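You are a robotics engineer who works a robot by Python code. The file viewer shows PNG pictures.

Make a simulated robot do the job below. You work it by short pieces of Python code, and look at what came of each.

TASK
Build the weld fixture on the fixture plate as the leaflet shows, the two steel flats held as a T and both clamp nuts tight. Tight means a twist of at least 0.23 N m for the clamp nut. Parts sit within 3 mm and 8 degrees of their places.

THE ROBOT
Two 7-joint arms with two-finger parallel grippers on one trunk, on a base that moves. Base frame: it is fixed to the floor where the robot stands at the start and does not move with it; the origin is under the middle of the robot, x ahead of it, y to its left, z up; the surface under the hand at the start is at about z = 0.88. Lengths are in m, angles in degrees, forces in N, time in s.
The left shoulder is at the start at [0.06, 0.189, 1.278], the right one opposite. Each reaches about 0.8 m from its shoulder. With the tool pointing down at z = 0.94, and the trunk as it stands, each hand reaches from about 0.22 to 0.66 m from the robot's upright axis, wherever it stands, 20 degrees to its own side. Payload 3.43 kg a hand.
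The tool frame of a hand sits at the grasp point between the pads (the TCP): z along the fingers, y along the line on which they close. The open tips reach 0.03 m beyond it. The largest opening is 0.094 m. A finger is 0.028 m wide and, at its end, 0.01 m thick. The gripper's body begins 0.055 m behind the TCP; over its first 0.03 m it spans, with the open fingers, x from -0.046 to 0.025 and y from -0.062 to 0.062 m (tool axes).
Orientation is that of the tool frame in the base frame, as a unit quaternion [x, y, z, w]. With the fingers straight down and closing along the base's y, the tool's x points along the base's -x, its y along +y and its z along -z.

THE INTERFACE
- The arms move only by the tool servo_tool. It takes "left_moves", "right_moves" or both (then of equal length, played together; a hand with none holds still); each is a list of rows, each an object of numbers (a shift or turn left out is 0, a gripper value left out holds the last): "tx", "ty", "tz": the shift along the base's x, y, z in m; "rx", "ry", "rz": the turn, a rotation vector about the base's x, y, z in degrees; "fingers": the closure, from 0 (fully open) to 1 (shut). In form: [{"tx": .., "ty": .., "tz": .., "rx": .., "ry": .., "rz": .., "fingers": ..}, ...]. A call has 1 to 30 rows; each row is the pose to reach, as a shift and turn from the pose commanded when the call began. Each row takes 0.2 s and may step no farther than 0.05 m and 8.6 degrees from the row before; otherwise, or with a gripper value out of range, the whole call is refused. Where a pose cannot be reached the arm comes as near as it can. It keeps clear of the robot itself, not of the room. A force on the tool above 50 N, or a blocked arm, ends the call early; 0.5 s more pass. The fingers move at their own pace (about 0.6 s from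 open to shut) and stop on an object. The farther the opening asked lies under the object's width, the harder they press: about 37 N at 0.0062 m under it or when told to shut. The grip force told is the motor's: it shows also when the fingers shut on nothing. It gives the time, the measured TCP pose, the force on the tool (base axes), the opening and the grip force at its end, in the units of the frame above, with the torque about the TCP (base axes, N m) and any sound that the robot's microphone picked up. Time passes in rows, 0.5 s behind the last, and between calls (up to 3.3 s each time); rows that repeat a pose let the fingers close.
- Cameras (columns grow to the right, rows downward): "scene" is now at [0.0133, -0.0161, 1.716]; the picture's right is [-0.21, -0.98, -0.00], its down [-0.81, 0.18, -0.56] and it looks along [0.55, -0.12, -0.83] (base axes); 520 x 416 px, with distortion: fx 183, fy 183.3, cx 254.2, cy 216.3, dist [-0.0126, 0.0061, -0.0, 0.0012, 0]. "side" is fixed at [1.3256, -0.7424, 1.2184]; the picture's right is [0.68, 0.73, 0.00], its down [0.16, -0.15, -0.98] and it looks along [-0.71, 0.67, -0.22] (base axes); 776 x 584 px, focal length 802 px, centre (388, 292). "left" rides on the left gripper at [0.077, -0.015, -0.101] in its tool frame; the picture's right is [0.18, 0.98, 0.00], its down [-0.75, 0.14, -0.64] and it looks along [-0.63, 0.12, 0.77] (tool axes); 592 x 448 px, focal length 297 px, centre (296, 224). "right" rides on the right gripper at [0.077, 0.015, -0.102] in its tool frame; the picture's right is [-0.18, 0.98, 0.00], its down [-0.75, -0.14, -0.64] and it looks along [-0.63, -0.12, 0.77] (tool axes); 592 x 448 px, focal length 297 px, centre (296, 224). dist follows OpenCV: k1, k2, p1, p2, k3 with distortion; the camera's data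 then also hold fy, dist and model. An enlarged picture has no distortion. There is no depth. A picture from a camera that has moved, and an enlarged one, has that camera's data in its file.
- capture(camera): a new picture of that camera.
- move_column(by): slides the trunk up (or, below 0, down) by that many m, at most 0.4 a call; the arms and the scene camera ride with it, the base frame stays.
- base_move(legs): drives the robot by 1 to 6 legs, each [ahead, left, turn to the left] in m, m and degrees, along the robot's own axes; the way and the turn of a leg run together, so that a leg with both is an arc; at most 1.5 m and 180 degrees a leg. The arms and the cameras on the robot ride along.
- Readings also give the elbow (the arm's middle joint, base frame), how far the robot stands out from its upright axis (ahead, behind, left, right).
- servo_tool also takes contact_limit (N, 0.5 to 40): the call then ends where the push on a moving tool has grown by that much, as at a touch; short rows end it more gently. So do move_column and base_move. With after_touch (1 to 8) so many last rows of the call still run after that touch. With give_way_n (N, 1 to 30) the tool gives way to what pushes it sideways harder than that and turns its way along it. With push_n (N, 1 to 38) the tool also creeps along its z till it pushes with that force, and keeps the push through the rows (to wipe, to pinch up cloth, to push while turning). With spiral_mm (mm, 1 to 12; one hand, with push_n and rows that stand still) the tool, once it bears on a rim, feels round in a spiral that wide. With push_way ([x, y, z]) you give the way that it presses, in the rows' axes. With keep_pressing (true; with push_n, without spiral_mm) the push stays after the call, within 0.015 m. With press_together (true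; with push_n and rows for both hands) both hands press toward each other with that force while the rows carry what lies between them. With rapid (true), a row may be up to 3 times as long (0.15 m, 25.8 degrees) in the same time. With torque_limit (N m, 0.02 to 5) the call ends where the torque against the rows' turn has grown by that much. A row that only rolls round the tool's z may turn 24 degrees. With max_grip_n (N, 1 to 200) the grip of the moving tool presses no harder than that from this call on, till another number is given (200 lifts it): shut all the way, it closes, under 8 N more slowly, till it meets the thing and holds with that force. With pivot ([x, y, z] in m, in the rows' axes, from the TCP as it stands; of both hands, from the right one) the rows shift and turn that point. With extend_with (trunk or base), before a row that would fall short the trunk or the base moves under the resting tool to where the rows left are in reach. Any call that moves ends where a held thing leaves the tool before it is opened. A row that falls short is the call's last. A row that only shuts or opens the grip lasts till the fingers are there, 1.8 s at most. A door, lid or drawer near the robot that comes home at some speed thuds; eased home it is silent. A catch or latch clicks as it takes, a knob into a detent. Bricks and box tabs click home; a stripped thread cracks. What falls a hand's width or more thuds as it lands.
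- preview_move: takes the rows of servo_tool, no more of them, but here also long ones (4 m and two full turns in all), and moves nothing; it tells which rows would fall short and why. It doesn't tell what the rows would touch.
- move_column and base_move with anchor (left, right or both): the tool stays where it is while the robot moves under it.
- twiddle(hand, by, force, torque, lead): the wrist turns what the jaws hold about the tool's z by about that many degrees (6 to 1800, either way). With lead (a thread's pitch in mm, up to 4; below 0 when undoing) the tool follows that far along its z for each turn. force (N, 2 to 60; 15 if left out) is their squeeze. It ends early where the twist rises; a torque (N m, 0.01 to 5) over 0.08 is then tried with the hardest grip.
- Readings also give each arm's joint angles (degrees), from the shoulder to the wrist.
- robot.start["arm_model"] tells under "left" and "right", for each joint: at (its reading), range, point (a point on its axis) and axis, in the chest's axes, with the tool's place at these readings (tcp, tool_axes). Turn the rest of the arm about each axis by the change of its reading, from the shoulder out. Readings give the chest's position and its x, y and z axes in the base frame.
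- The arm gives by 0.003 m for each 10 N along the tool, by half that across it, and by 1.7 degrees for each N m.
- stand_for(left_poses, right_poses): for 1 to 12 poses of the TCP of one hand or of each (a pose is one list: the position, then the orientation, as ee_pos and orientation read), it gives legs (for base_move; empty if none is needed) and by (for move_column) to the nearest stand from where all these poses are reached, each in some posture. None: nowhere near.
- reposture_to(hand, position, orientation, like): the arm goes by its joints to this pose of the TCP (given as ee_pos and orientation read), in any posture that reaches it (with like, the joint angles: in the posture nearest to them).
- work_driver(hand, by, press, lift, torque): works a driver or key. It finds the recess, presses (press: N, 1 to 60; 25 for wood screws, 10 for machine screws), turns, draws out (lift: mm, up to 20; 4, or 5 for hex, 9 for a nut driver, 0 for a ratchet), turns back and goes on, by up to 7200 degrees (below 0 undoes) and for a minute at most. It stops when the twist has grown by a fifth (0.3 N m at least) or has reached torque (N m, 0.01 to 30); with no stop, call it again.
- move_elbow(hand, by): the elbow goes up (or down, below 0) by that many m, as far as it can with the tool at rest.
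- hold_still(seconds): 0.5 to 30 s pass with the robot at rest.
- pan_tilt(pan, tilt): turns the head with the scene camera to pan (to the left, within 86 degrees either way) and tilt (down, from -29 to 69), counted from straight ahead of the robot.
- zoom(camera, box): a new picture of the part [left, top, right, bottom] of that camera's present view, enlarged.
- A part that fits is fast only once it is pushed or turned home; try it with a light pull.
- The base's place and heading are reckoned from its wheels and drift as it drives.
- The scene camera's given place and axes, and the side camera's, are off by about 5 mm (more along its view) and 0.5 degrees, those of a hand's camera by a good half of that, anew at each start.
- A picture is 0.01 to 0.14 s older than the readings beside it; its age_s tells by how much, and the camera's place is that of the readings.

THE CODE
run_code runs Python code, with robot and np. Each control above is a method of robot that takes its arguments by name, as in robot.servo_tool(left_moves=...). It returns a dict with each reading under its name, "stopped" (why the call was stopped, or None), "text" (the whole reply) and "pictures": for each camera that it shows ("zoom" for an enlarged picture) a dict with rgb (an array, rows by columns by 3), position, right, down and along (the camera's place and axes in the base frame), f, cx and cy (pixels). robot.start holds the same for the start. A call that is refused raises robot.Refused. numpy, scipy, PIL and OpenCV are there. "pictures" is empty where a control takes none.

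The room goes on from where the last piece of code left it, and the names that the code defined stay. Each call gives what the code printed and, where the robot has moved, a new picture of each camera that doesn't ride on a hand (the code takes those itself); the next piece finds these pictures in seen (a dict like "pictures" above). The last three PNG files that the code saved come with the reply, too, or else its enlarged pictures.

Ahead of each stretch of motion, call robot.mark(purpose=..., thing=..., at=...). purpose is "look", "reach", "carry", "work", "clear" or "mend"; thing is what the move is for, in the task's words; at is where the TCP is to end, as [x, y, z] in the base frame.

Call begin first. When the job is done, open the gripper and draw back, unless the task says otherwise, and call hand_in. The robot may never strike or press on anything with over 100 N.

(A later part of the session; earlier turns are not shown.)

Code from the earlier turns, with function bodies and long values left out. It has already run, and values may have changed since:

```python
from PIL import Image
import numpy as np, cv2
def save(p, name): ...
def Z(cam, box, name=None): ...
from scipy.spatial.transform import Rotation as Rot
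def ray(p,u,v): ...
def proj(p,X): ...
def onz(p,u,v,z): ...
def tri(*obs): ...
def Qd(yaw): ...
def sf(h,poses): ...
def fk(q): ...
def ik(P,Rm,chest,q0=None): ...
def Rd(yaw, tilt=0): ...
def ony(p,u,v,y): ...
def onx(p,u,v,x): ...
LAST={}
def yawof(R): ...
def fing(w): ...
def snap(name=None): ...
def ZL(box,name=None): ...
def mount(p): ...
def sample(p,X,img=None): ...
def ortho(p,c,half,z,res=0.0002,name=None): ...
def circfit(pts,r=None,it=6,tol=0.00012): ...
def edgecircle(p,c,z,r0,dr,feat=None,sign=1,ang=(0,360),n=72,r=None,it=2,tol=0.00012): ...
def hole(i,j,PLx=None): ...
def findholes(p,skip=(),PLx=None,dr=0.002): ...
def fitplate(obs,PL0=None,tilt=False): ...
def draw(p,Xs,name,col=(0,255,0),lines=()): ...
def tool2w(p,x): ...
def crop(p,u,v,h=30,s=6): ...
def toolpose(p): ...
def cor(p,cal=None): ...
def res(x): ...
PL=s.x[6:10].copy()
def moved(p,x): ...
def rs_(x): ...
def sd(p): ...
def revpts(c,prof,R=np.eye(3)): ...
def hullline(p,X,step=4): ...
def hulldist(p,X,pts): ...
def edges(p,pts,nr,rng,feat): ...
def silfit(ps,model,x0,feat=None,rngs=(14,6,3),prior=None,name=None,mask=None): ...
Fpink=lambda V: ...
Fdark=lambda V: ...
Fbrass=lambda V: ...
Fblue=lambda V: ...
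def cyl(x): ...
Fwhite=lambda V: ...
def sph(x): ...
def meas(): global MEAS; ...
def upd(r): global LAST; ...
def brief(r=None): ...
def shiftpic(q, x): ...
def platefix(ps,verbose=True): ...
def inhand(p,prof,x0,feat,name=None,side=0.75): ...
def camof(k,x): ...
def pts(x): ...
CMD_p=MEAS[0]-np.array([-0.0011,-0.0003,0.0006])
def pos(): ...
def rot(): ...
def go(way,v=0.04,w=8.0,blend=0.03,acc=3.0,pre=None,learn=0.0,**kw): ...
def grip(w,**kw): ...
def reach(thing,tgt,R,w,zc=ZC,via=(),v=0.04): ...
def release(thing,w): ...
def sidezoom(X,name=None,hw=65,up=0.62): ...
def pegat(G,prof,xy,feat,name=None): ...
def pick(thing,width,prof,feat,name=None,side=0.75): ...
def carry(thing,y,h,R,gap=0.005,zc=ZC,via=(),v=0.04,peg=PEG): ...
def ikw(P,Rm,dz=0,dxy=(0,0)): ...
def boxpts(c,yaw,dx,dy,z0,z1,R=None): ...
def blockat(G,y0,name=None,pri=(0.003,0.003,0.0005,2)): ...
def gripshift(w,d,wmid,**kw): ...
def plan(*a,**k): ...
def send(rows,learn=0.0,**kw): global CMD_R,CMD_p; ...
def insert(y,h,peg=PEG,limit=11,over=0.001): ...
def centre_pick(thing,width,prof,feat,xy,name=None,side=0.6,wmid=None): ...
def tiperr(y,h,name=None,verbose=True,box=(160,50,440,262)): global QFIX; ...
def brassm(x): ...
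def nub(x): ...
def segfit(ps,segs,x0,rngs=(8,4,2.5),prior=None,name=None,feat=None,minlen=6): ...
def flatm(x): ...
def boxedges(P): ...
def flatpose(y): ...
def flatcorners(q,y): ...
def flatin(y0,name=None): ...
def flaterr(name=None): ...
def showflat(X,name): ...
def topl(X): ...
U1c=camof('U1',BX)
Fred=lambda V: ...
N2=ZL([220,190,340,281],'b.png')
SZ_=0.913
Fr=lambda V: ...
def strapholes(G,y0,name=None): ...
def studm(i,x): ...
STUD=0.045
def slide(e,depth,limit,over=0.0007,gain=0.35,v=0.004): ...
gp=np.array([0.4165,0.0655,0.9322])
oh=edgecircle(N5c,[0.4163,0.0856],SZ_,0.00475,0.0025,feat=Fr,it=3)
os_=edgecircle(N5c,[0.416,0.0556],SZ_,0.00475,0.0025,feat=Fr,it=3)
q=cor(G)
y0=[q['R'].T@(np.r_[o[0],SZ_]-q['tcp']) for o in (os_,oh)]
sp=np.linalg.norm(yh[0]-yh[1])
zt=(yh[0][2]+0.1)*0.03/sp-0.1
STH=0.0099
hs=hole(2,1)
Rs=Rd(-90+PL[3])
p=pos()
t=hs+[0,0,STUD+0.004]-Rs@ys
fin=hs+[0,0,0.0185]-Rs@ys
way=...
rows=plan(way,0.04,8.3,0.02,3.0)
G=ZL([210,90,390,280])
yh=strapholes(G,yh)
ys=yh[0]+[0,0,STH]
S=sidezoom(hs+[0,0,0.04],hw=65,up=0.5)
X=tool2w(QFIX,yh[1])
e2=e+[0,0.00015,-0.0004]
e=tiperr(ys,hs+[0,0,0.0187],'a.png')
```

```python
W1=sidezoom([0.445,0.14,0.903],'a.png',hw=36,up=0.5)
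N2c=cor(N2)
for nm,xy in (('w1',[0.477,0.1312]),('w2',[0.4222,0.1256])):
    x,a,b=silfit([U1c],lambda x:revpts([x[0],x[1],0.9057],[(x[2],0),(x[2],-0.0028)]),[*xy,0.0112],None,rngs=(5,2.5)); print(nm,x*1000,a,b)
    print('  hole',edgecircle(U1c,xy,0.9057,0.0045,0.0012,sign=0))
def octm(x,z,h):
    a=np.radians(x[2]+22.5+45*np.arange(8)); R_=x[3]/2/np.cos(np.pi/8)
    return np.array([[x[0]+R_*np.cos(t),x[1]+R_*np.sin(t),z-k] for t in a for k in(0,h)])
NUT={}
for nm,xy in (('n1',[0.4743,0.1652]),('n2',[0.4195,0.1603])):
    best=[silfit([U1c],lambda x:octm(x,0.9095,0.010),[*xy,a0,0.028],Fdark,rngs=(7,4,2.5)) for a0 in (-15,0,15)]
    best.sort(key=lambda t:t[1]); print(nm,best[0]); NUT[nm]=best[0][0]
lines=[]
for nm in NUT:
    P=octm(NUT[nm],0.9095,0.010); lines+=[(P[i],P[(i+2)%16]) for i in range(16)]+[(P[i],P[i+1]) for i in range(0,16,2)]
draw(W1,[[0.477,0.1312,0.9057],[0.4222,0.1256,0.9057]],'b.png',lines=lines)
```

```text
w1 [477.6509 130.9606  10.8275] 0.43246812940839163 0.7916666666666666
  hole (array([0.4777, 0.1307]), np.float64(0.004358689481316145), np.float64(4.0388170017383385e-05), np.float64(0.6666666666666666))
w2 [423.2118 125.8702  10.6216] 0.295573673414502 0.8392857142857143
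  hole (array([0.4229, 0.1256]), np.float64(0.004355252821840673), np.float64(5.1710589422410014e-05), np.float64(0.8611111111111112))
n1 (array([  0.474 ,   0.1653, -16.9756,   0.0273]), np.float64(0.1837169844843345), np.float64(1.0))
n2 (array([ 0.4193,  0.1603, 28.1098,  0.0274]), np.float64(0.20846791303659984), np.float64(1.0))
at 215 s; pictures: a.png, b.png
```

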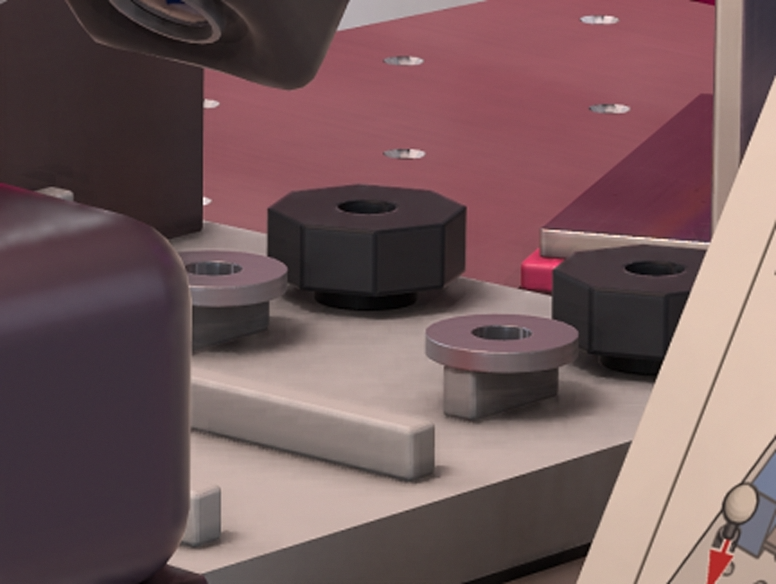

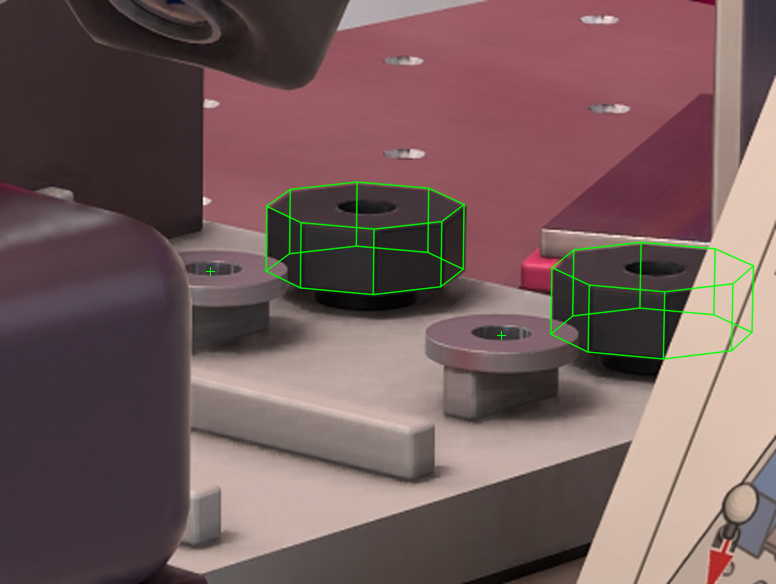

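```python
WZ=0.9058; WT=0.003
wc=np.array([0.4773,0.1310,WZ-WT/2]); Rw_=Rd(90,11.5); gp=wc-Rw_@[0,0,0.0265]
for nm,P,R_ in [('w1',gp,Rw_),('w1 hi',gp+[0,-0.006,0.03],Rw_),('stud2',hole(2,1)+[0,-0.005,0.06],Rw_),('stud6',hole(6,1)+[0,-0.005,0.06],Rw_),
   ('n1',np.array([0.474,0.1653,0.9045])-Rd(73,20)@[0,0,0.0265],Rd(73,20)),('n2',np.array([0.4193,0.1603,0.9045])-Rd(118,20)@[0,0,0.0265],Rd(118,20))]: print(nm,ikw(P,R_))
release('red clamp strap',0.034)
p=pos(); robot.mark(purpose='reach',thing='washer',at=gp.tolist())
way=[([p[0],p[1],1.0],None,None),([0.58,-0.14,1.003],Rd(0,2),0.033),([0.49,0.05,0.985],Rd(75,9),0.032),(gp+[0,-0.007,0.028],Rw_,0.032)]
rows=plan(way,0.04,8.3,0.02,3.0); print(len(rows),robot.preview_move(left_moves=rows)['text'])
```

```text
w1 (array([89., 90., -5., 41., -0., 43.,  0.]), np.float64(0.0))
w1 hi (array([89., 77.,  8., 42., -0., 42.,  0.]), np.float64(0.0))
stud2 (array([ 26.,  37.,  36.,  96., -63.,  12., 126.]), np.float64(0.0))
stud6 (array([ 19.,  52.,  28.,  71., -23.,  28.,  91.]), np.float64(0.0))
n1 (array([ 92.,  97., -12.,  38.,  11.,  39., -27.]), np.float64(0.0))
n2 (array([ 91.,  94.,  -4.,  32., -13.,  40.,  35.]), np.float64(0.4))
t 215.8 pos [ 783.2 -283.5  947.4] yaw -89.41 z [-0.0027 -0.0002 -1.    ] F [0.4, -0.9, 1.3] M [0.0, -0.02, 0.03] w 0.0344 gf 0.0 stop None
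   meas-cmd mm [0.65 0.83 1.83] deg [ 0.    0.15 -0.  ]
27 every row is in reach
at 216 s; pictures: scene, side
```

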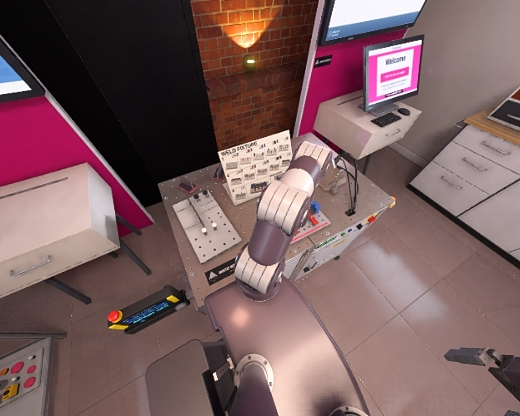

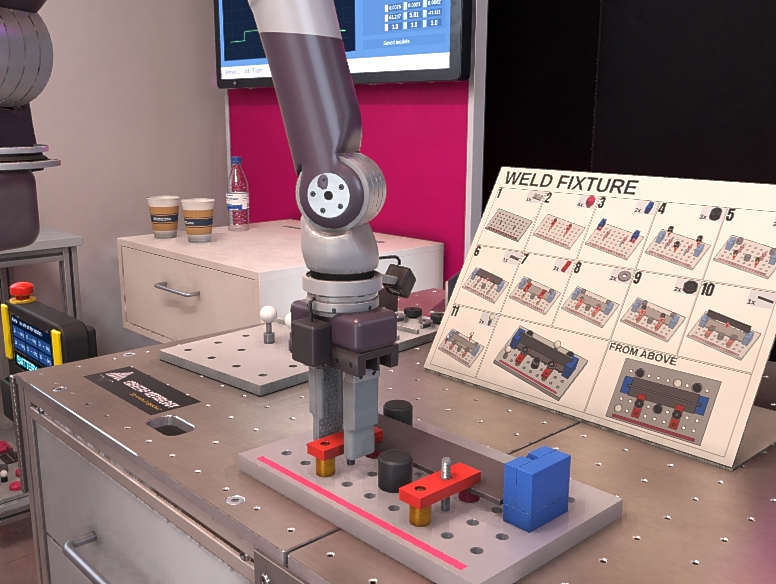

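```python
robot.mark(purpose='reach',thing='washer',at=gp.tolist())
send(rows,0.25); print(LAST['left_joint angles'],LAST['chest position'])
def washer(G,xy,z,name=None,ang=(0,360)):
    q=cor(G) if 'fixed' not in G else G
    o=edgecircle(q,xy,z,0.00437,0.002,sign=0,it=3); o=edgecircle(q,o[0],z,0.00437,0.0005,sign=0,it=2)
    o2=edgecircle(q,o[0],z,0.0108,0.0008,sign=0,it=2)
    print('  hole',np.round(o[0]*1000,2),'r %.2f'%(o[1]*1000),round(o[3],2),' rim',np.round(o2[0]*1000,2),'r %.2f'%(o2[1]*1000),round(o2[3],2))
    if name:
        im=q['rgb'].copy()
        for c,r_ in ((o[0],o[1]),(o2[0],o2[1])):
            for u,v in proj(q,revpts([c[0],c[1],z],[(r_,0)]))[::2]: cv2.circle(im,(int(u),int(v)),1,(0,255,0),-1)
        Image.fromarray(im).save(name)
    return o,o2,q
u,v=proj(cor(snap()),wc); WA=ZL([u-50,v-38,u+50,v+38]); o,o2,q=washer(WA,wc[:2],WZ,'a.png'); print(q['tcp']-CMD_p)
WB=snap('b.png')
```

```text
t 221.7 pos [476.9 118.4 956.8] yaw 90.05 z [-0.0032  0.1981 -0.9802] F [-1.0, 0.5, -0.4] M [0.0, 0.0, -0.01] w 0.0319 gf 0.1 stop None
   meas-cmd mm [-0.43 -0.32 -1.48] deg [-0.07  0.18  0.05]
[89.2, 75.6, 10.0, 40.8, -0.2, 42.1, 0.1] [0.4204, -0.6644, 1.2756]
  hole [476.99 129.72] r 4.42 0.86  rim [476.98 129.72] r 10.75 0.85
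[-0.0004 -0.0003 -0.0013]
at 222 s; pictures: scene, side, a.png, b.png
```

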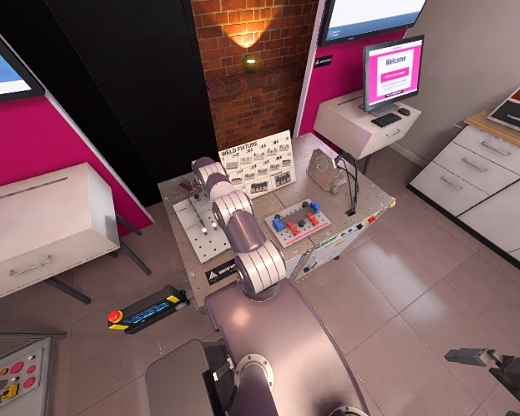

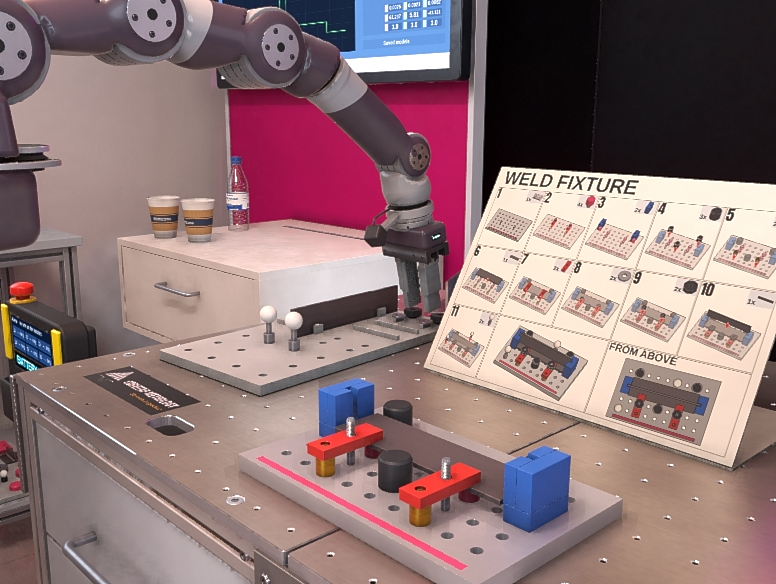

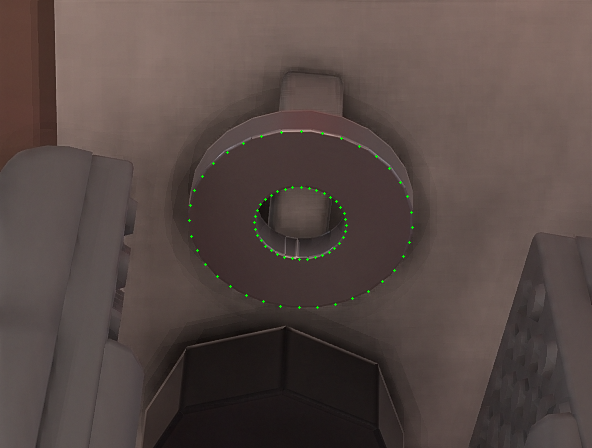

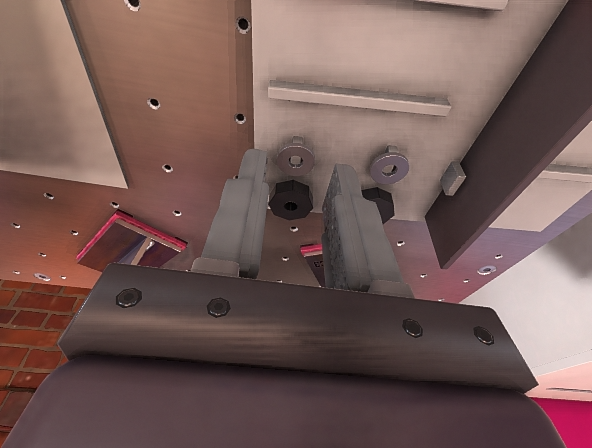

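```python
go([(gp+[0,-0.001,0.012],None,0.031),(gp,None,0.031)],v=0.012,acc=1.5,blend=0.004)
u,v=proj(cor(snap()),wc); WA2=ZL([u-60,v-45,u+60,v+45]); o,o2,q=washer(WA2,wc[:2],WZ,'a.png')
print('in tool',q['R'].T@(np.r_[o[0],WZ]-q['tcp'])*1000)
S=sidezoom(wc,hw=36,up=0.5); w=LAST['left_gripper_width']
draw(S,[tool2w(q,[sx*0.0137,sy*(w/2+0.0006),0.03]) for sx in(1,-1) for sy in(1,-1)]+[np.r_[wc[:2],WZ]],'b.png')
```

```text
t 223.6 pos [477.4 126.6 930.9] yaw 89.90 z [-0.0026  0.1991 -0.98  ] F [0.1, 0.6, 0.1] M [-0.01, -0.03, -0.01] w 0.0319 gf 0.1 stop None
   meas-cmd mm [0.11 0.9  0.61] deg [-0.01  0.16 -0.1 ]
  hole [477.36 131.72] r 4.45 0.75  rim [477.35 131.73] r 10.90 0.85
in tool [-0.0059 -0.0161 25.5958]
at 224 s; pictures: scene, side, a.png, b.png
```

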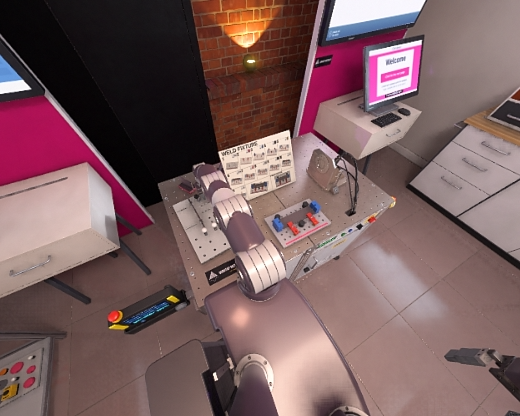

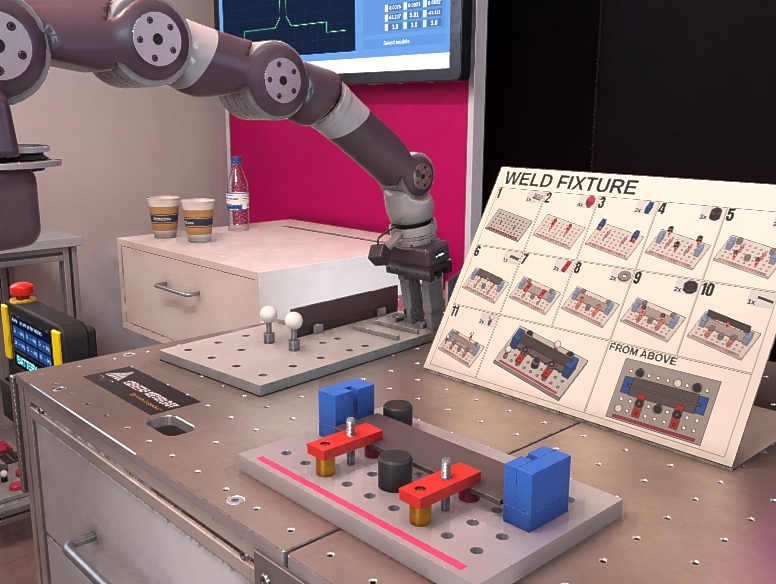

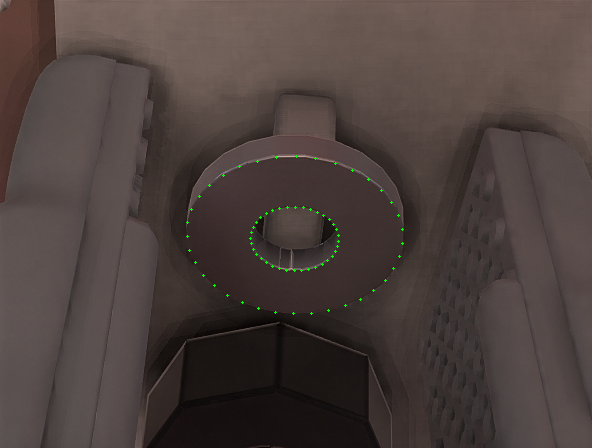

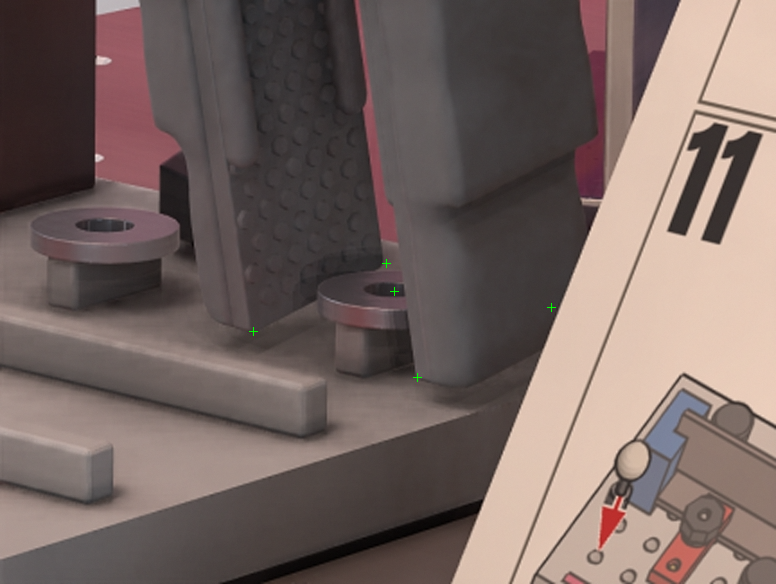

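```python
send([dict(tz=-0.001,fingers=fing(0.027)),dict(tz=-0.001,fingers=fing(0.012))],max_grip_n=18)
WR=0.01088
def washer_inhand(y0,n0,name=None):
    """y0: centre of the top face, n0: its normal (tool frame); fits place from rim and hole"""
    G=ZL([235,135,345,218]); q=cor(G)
    # a frame in which the washer is level
    Ra=Rot.align_vectors([[0,0,1]],[q['R']@n0])[0].as_matrix(); c0=tool2w(q,y0)
    g=dict(q,fixed=1); g['position']=c0+Ra@(q['position']-c0)
    for k in ('right','down','along'): g[k]=Ra@q[k]
    o=edgecircle(g,c0,c0[2],0.00444,0.0015,sign=0,it=3); o=edgecircle(g,o[0],c0[2],0.00444,0.0005,sign=0,it=2)
    o2=edgecircle(g,o[0],c0[2],WR,0.0006,sign=0,it=2)
    c=np.r_[(o[0]+o2[0])/2,c0[2]]; k=WR/o2[1]
    y=lambda c: q['R'].T@(c0+Ra.T@(c-c0)-q['tcp'])
    print('  washer r %.2f %.2f'%(o[1]*1000,o2[1]*1000),round(o[3],2),round(o2[3],2),'tool',np.round(y(c)*1000,2),'by size',np.round(y(g['position']+(c-g['position'])*k)*1000,2))
    if name:
        im=q['rgb'].copy()
        for cc,r_ in ((o[0],o[1]),(o2[0],o2[1])):
            for u,v in proj(g,revpts([cc[0],cc[1],c0[2]],[(r_,0)]))[::2]: cv2.circle(im,(int(u),int(v)),1,(0,255,0),-1)
        Image.fromarray(im).save(name)
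    return y(c)
nw=Rw_.T@[0,0,1]
yw=washer_inhand(np.array([0,0,0.0245]),nw,'a.png')
```

```text
t 224.6 pos [477.8 125.6 928.4] yaw 89.88 z [-0.0008  0.2032 -0.9791] F [-1.5, -0.5, 1.3] M [0.01, 0.03, -0.02] w 0.021 gf 18.0 stop None
   meas-cmd mm [ 0.49 -0.16 -0.83] deg [ 0.23  0.05 -0.12]
  washer r 4.47 10.94 0.85 0.75 tool [-1.41  0.13 24.79] by size [-0.98  0.04 24.13]
at 225 s; pictures: scene, side, a.png
```

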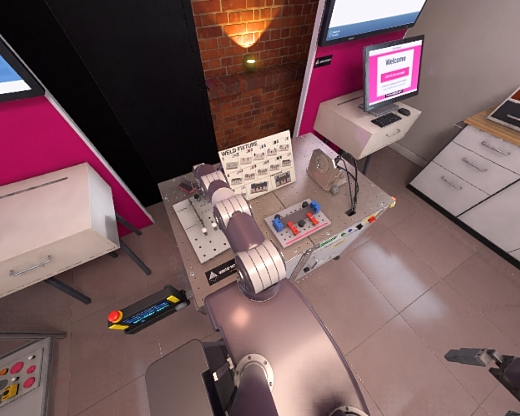

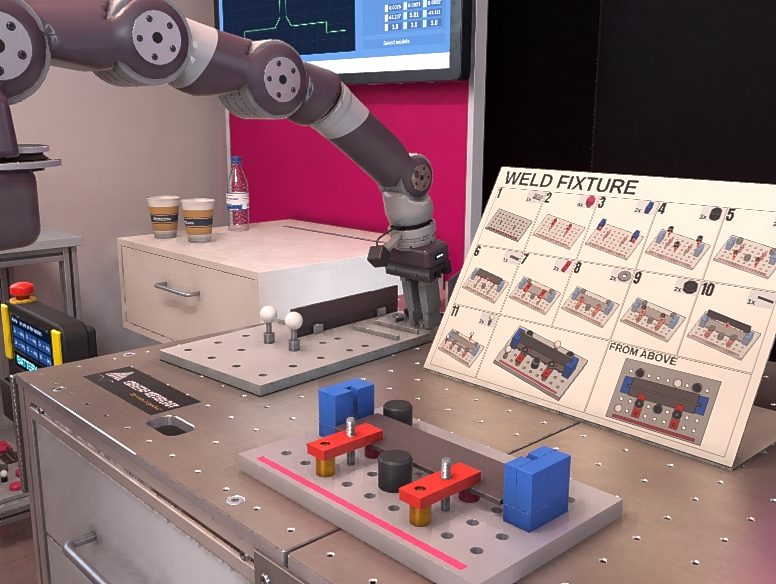

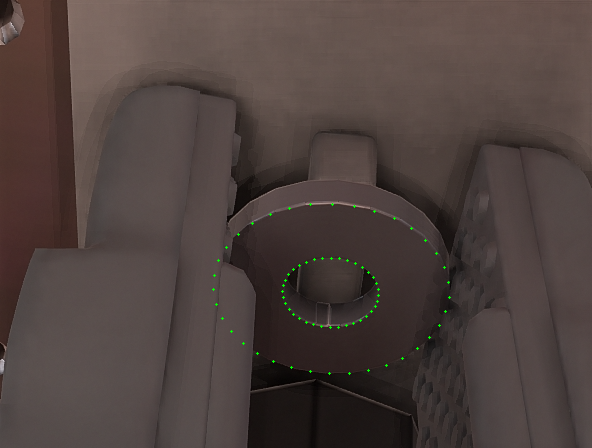

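```python
yw=np.array([-0.0010,0.0,0.0242]); hs=hole(6,1); Rw2=Rd(90,11.6)
yb_=yw-nw*WT
t=hs+[0,0,STUD+0.004]-Rw2@yb_; fin=hs+[0,0,0.035]-Rw2@yb_; p=pos()
robot.mark(purpose='carry',thing='washer',at=fin.tolist())
way=[(p+[0,-0.004,0.035],None,None),([0.52,-0.04,1.0],None,None),([t[0]-0.07,t[1],1.0],Rw2,None),([t[0],t[1],0.997],Rw2,None),(t,Rw2,None)]
rows=plan(way,0.04,8,0.02,3.0); print(len(rows),robot.preview_move(left_moves=rows)['text'])
send(rows,0.25); print(LAST['left_joint angles'])
washer_inhand(yw,nw,'a.png')
e=tiperr(yb_,hs+[0,0,STUD],'b.png')
def drawrev(S,items,name):
    im=S['rgb'].copy()
    for c,r_,Rm in items:
        for u,v in proj(S,revpts(c,[(r_,0)],Rm))[::2]: cv2.circle(im,(int(u),int(v)),1,(0,255,0),-1)
    Image.fromarray(im).save(name)
S=sidezoom(hs+[0,0,0.045],hw=45,up=0.5); drawrev(S,[(tool2w(QFIX,yw),WR,np.eye(3)),(tool2w(QFIX,yb_),WR,np.eye(3)),(hs+[0,0,STUD],0.0027,np.eye(3))],'c.png')
```

```text
21 every row is in reach
t 229.7 pos [ 904.1 -280.8  973.9] yaw 89.94 z [ 0.0001  0.2007 -0.9797] F [0.0, -0.3, -0.1] M [-0.02, -0.01, 0.02] w 0.021 gf 17.6 stop None
   meas-cmd mm [ 1.17 -1.03  0.39] deg [-0.02  0.01 -0.06]
[19.1, 39.3, 47.9, 55.9, -19.5, 34.2, 85.9]
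  washer r 4.40 10.85 0.97 0.69 tool [-0.97  0.06 24.19] by size [-1.17  0.1  24.5 ]
holes 15 fix mm [-0.83  0.28  0.44] deg [-0.07 -0.01  0.04] rms 0.054
tip-target mm [ 0.34 -0.8   4.82] true-cmd [ 0.22 -0.65  0.79]
at 230 s; pictures: scene, side, a.png, b.png, c.png
```

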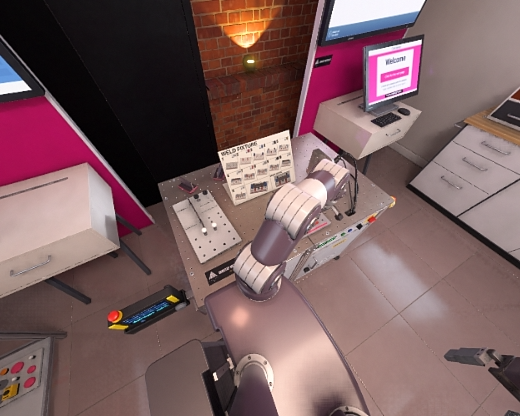

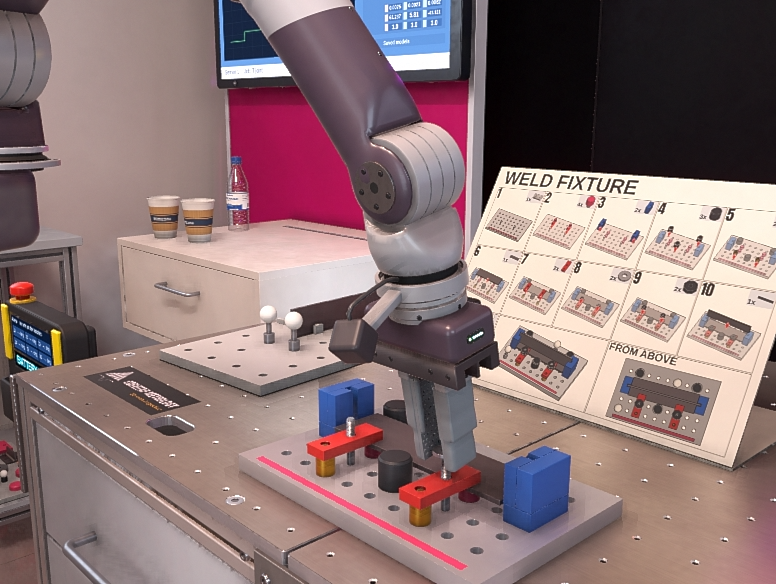

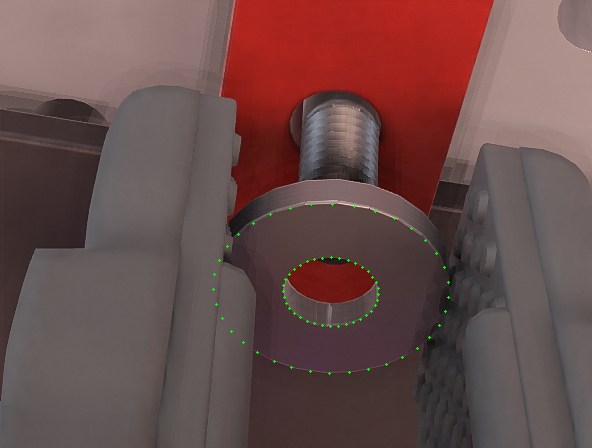

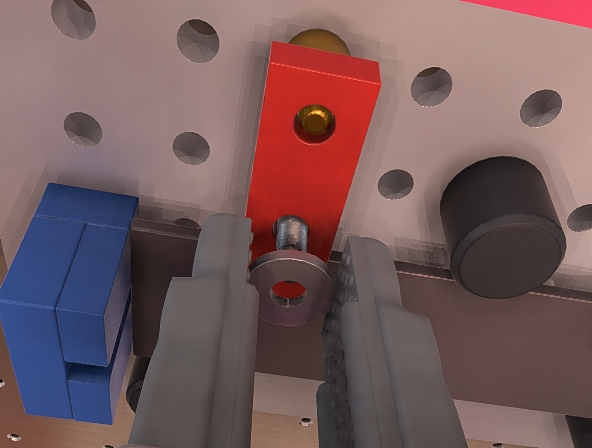

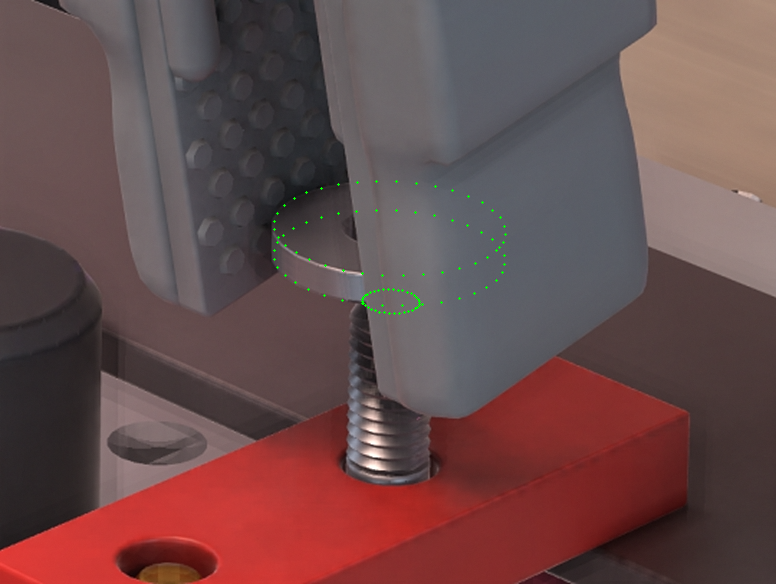

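```python
slide(e,0.0092,4,over=0.0,v=0.003)
e=tiperr(yb_,hs+[0,0,0.0287],'a.png')
assert e[2]<0.009
release('washer',0.031)
sidezoom(hs+[0,0,0.035],'b.png',hw=45,up=0.5); ZL([225,120,365,226],'c.png');
```

```text
t 231.0 pos [ 901.8 -280.1  959.4] yaw 89.89 z [ 0.0018  0.2011 -0.9796] F [-1.7, -0.2, 2.0] M [-0.04, 0.05, -0.04] w 0.021 gf 17.2 stop None
   meas-cmd mm [-0.98 -0.86 -0.12] deg [ 0.   -0.09 -0.1 ]
holes 16 fix mm [0.83 0.53 0.6 ] deg [-0.07  0.1   0.12] rms 0.059
tip-target mm [-0.3   0.11  6.79] true-cmd [-0.15 -0.33  0.48]
t 231.7 pos [ 902.6 -278.8  959.2] yaw 89.92 z [-0.0008  0.2    -0.9798] F [0.3, -0.3, 0.2] M [-0.02, -0.01, -0.02] w 0.0306 gf 0.1 stop None
   meas-cmd mm [-0.15  0.44 -0.29] deg [-0.06  0.06 -0.07]
at 232 s; pictures: scene, side, a.png, b.png, c.png
```

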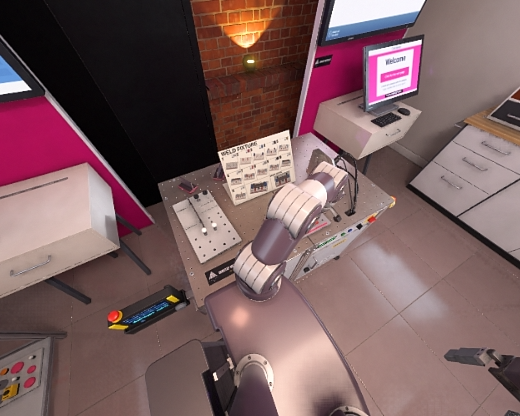

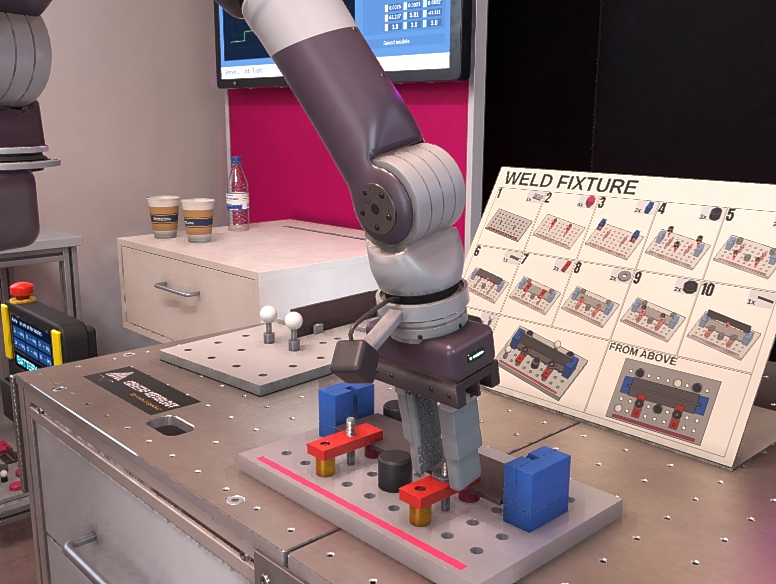

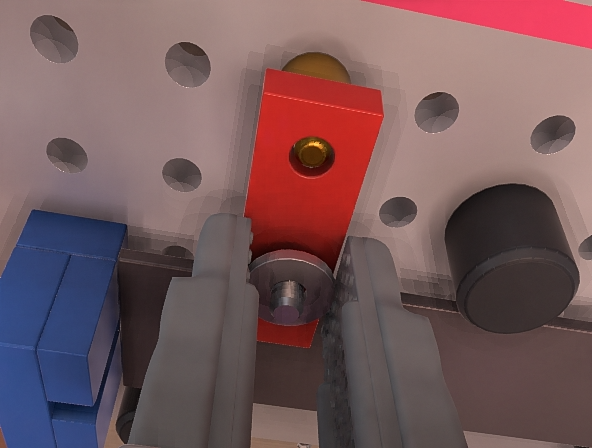

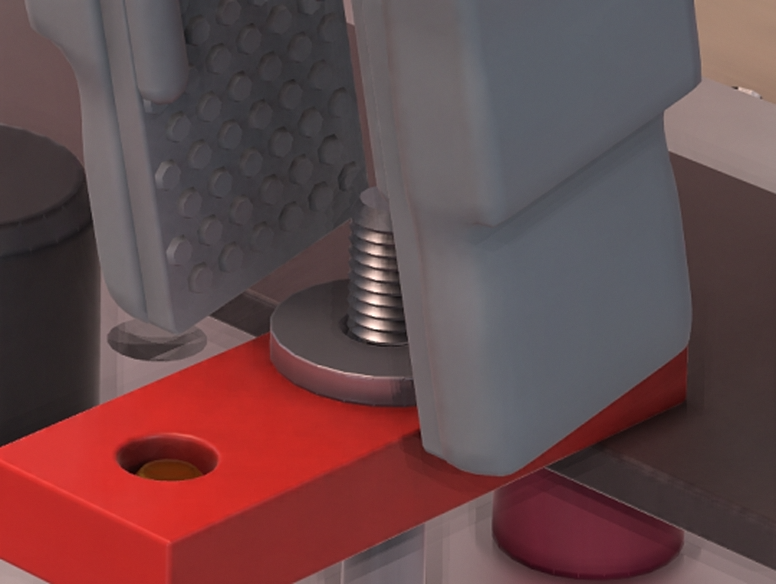

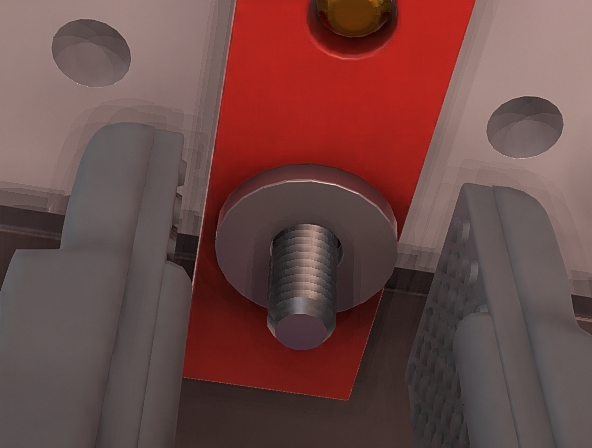

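```python
wc=np.array([0.4226,0.1258,WZ-WT/2]); Rw_=Rd(95,11.5); gp=wc-Rw_@[0,0,0.0258]
p=pos(); robot.mark(purpose='reach',thing='washer',at=gp.tolist())
way=[([p[0],p[1],1.0],None,None),([0.54,-0.08,1.003],None,None),(gp+[0.001,-0.02,0.06],Rw_,None),(gp+[0,-0.001,0.02],Rw_,None),(gp,Rw_,None)]
rows=plan(way,0.04,8,0.015,4.0); print(len(rows),robot.preview_move(left_moves=rows)['text'])
send(rows,0.25)
u,v=proj(cor(snap()),wc); WA2=ZL([u-60,v-45,u+60,v+45]); o,o2,q=washer(WA2,wc[:2],WZ,'a.png')
c=np.r_[o[0],WZ]; c=q['position']+(c-q['position'])*WR/o2[1]; y0=q['R'].T@(c-q['tcp']); print('in tool by size',y0*1000)
sidezoom(wc,'b.png',hw=36,up=0.5);
```

```text
23 every row is in reach
t 237.5 pos [423.4 121.4 929.2] yaw 95.00 z [-0.0157  0.1984 -0.98  ] F [-0.5, 0.9, 0.5] M [0.0, 0.02, -0.01] w 0.0306 gf 0.1 stop None
   meas-cmd mm [ 0.31  0.71 -0.38] deg [-0.01 -0.1   0.  ]
  hole [422.74 126.23] r 4.44 0.81  rim [422.74 126.25] r 10.85 0.78
in tool by size [-0.3142  0.2675 24.1974]
at 237 s; pictures: scene, side, a.png, b.png
```

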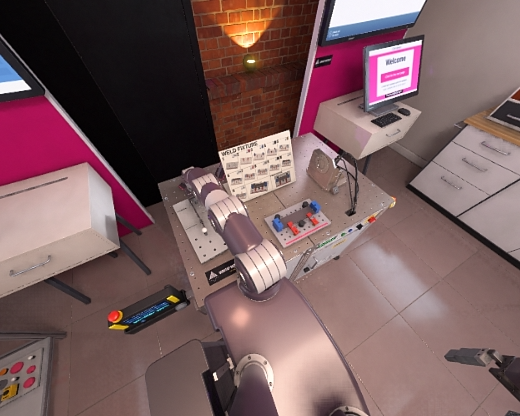

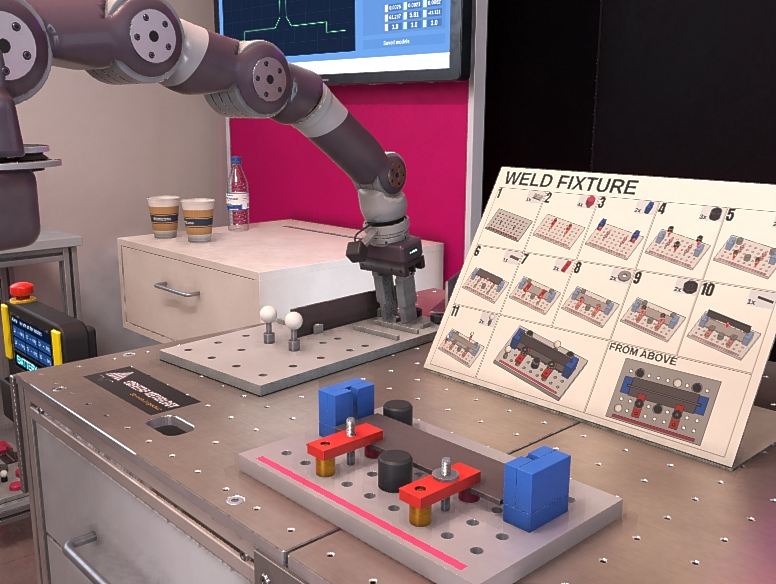

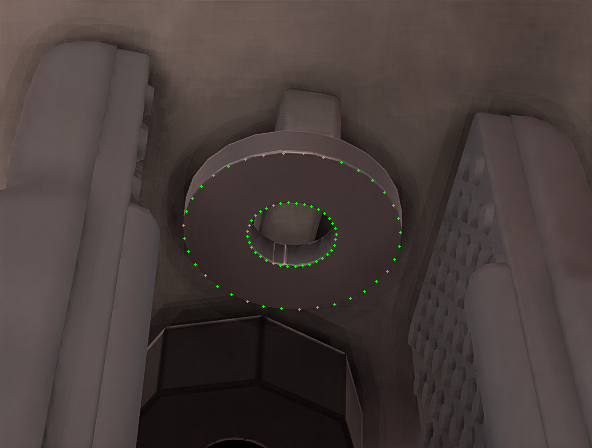

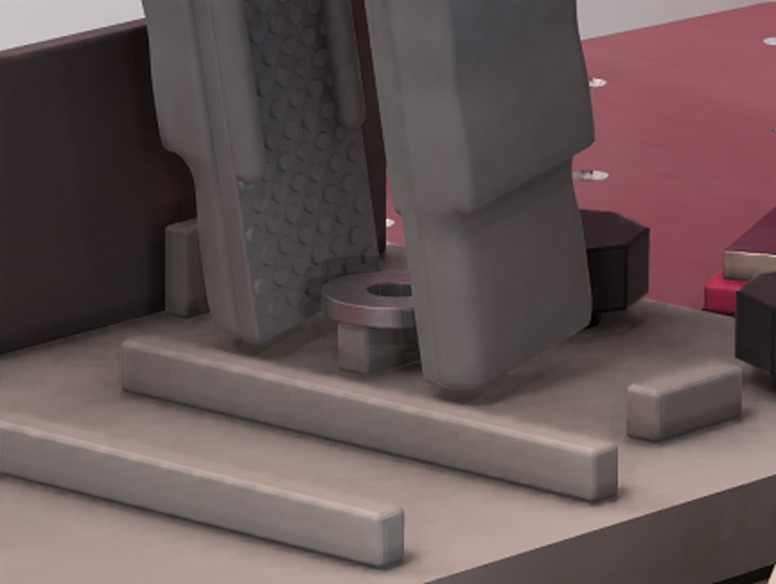

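```python
grip(0.012,max_grip_n=18)
nw=Rw_.T@[0,0,1]
yw=washer_inhand(np.array([y0[0],0,y0[2]]),nw); yw[1]=0
hs=hole(2,1); Rw2=Rd(75,11.5); yb_=yw-nw*WT
t=hs+[0,0,STUD+0.004]-Rw2@yb_; fin=hs+[0,0,0.035]-Rw2@yb_; p=pos()
robot.mark(purpose='carry',thing='washer',at=fin.tolist())
way=[(p+[0,-0.004,0.04],None,None),([0.49,-0.03,1.003],None,None),([t[0]-0.07,t[1]+0.04,1.003],Rw2,None),([t[0],t[1],0.997],Rw2,None),(t,Rw2,None)]
rows=plan(way,0.04,8,0.02,3.0); pv=robot.preview_move(left_moves=rows)['text']; print(len(rows),pv); assert 'every row' in pv
send(rows,0.25); print(LAST['left_joint angles'])
washer_inhand(yw,nw,'a.png')
e=tiperr(yb_,hs+[0,0,STUD],'b.png')
S=sidezoom(hs+[0,0,0.045],hw=45,up=0.5); drawrev(S,[(tool2w(QFIX,yw),WR,np.eye(3)),(tool2w(QFIX,yb_),WR,np.eye(3)),(hs+[0,0,STUD],0.0027,np.eye(3))],'c.png')
```

```text
t 238.4 pos [422.1 122.1 930.8] yaw 95.02 z [-0.0165  0.1949 -0.9807] F [-1.0, -0.5, 1.0] M [-0.04, -0.04, 0.03] w 0.0214 gf 17.0 stop None
   meas-cmd mm [-1.01  1.34  1.24] deg [-0.22 -0.05  0.02]
  washer r 4.45 10.83 0.89 0.74 tool [-0.28  0.1  24.19] by size [-0.66  0.18 24.79]
19 every row is in reach
t 243.1 pos [ 780.4 -279.8  974. ] yaw 74.94 z [ 0.0539  0.1949 -0.9793] F [0.8, 0.7, -0.4] M [-0.02, -0.02, 0.01] w 0.0214 gf 17.1 stop None
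   meas-cmd mm [-1.21  0.2   0.37] deg [ 0.14 -0.12 -0.06]
[27.2, 11.2, 74.0, 71.6, -29.7, 17.3, 74.9]
  washer r 4.40 10.88 0.96 0.76 tool [-0.24  0.12 24.18] by size [-0.27  0.13 24.22]
holes 16 fix mm [ 0.93 -0.38  0.23] deg [-0.02  0.15  0.04] rms 0.059
tip-target mm [-0.29 -0.12  4.61] true-cmd [-0.16 -0.2   0.56]
at 243 s; pictures: scene, side, a.png, b.png, c.png
```

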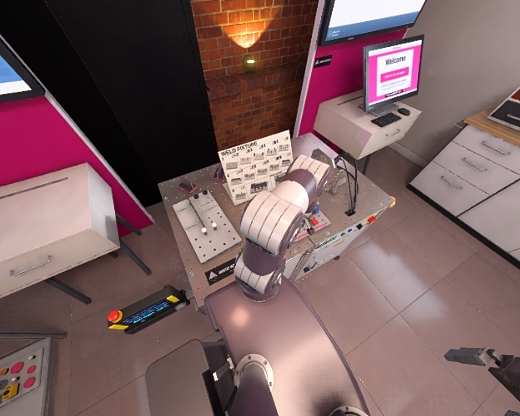

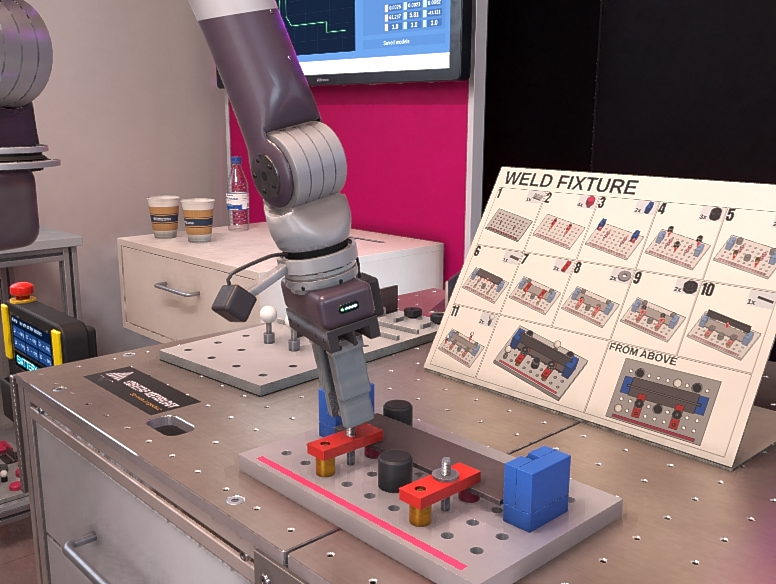

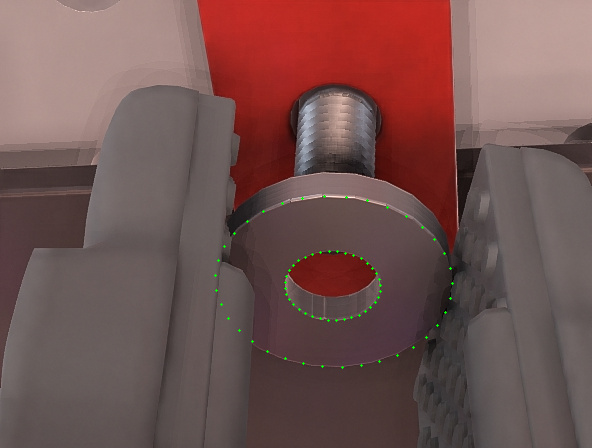

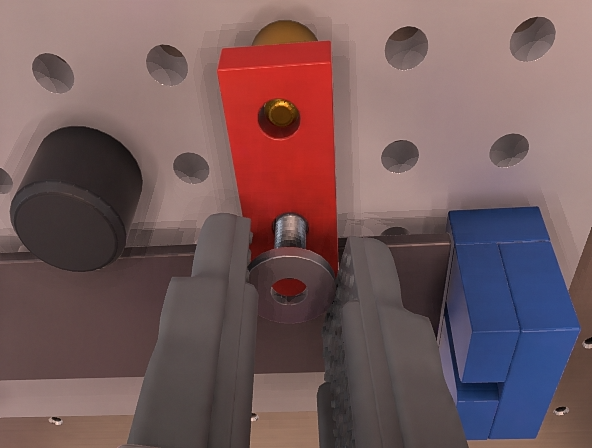

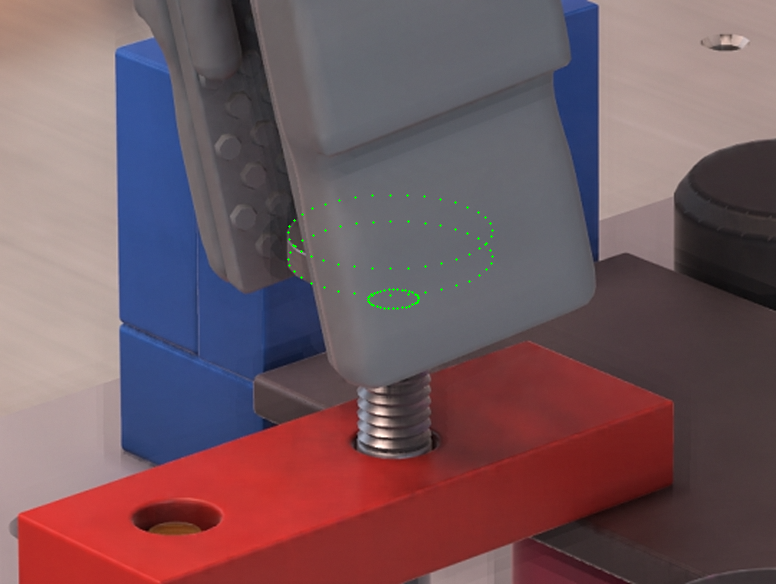

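```python
slide(e,0.0092,4,over=0.0,v=0.003)
e=tiperr(yb_,hs+[0,0,0.0287])
assert e[2]<0.009
release('washer',0.031)
ZL([225,120,365,226],'a.png')
NZ=0.9095
nc=np.array([0.4740,0.1653,NZ-0.005]); Rn=Rd(73,20); gp=nc-Rn@[0.004,0,0.0262]
p=pos(); 
way=[([p[0],p[1],1.0],None,None),([0.54,-0.08,1.008],Rd(74,16),0.038),(gp+[0.001,-0.03,0.06],Rn,0.038),(gp+[0,-0.004,0.026],Rn,0.038)]
rows=plan(way+[(gp,Rn,0.038)],0.04,8,0.015,4.0); pv=robot.preview_move(left_moves=rows)['text']; print(len(rows),pv); assert 'every row' in pv
robot.mark(purpose='reach',thing='clamp nut',at=gp.tolist())
send(plan(way,0.04,8,0.015,3.0),0.25); print(LAST['left_joint angles'],LAST['chest position'])
u,v=proj(cor(snap()),nc); NA=ZL([u-60,v-45,u+60,v+45]); q=cor(NA)
x,a,b=silfit([q],lambda x:octm([x[0],x[1],x[2],0.0273],x[3],0.010),[nc[0],nc[1],-17,NZ],Fdark,rngs=(14,6,3),name='b.png'); print(x,a,b)
print('rel cmd',(np.array([x[0],x[1],x[3]])-q['tcp']+CMD_p))
sidezoom(hole(2,1)+[0,0,0.035],'c.png',hw=45,up=0.5);
```

```text
t 244.6 pos [ 781.1 -282.2  960.5] yaw 74.94 z [ 0.0518  0.1978 -0.9789] F [-0.2, 1.6, 0.0] M [0.01, 0.0, -0.01] w 0.0214 gf 17.0 stop None
   meas-cmd mm [-0.61 -2.23  0.59] deg [ 0.29  0.02 -0.06]
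holes 16 fix mm [ 0.87  1.56 -0.31] deg [-0.1   0.04  0.02] rms 0.043
tip-target mm [ 0.36 -0.5   6.83] true-cmd [ 0.26 -0.67  0.28]
t 245.2 pos [ 780.9 -280.   960.1] yaw 75.02 z [ 0.0512  0.1949 -0.9795] F [0.2, -0.1, 1.1] M [-0.01, 0.0, 0.01] w 0.0312 gf 0.1 stop None
   meas-cmd mm [-0.86 -0.06  0.2 ] deg [0.12 0.03 0.02]
21 left hand would fall short: row 17, 18, 19, 20, 21 (row 17: joint 5 at its end (1 is at the shoulder); short by 0.018 m and 0.0 degrees; another posture of the arm reaches the last pose; with extend_with the robot looks for a place from which the rows are in reach)
Traceback (most recent call last):
  File "code91", line 11, in <module>
    rows=plan(way+[(gp,Rn,0.038)],0.04,8,0.015,4.0); pv=robot.preview_move(left_moves=rows)['text']; print(len(rows),pv); assert 'every row' in pv
                                                                                                                                 ^^^^^^^^^^^^^^^^^
AssertionError
at 245 s; pictures: scene, side, a.png
```

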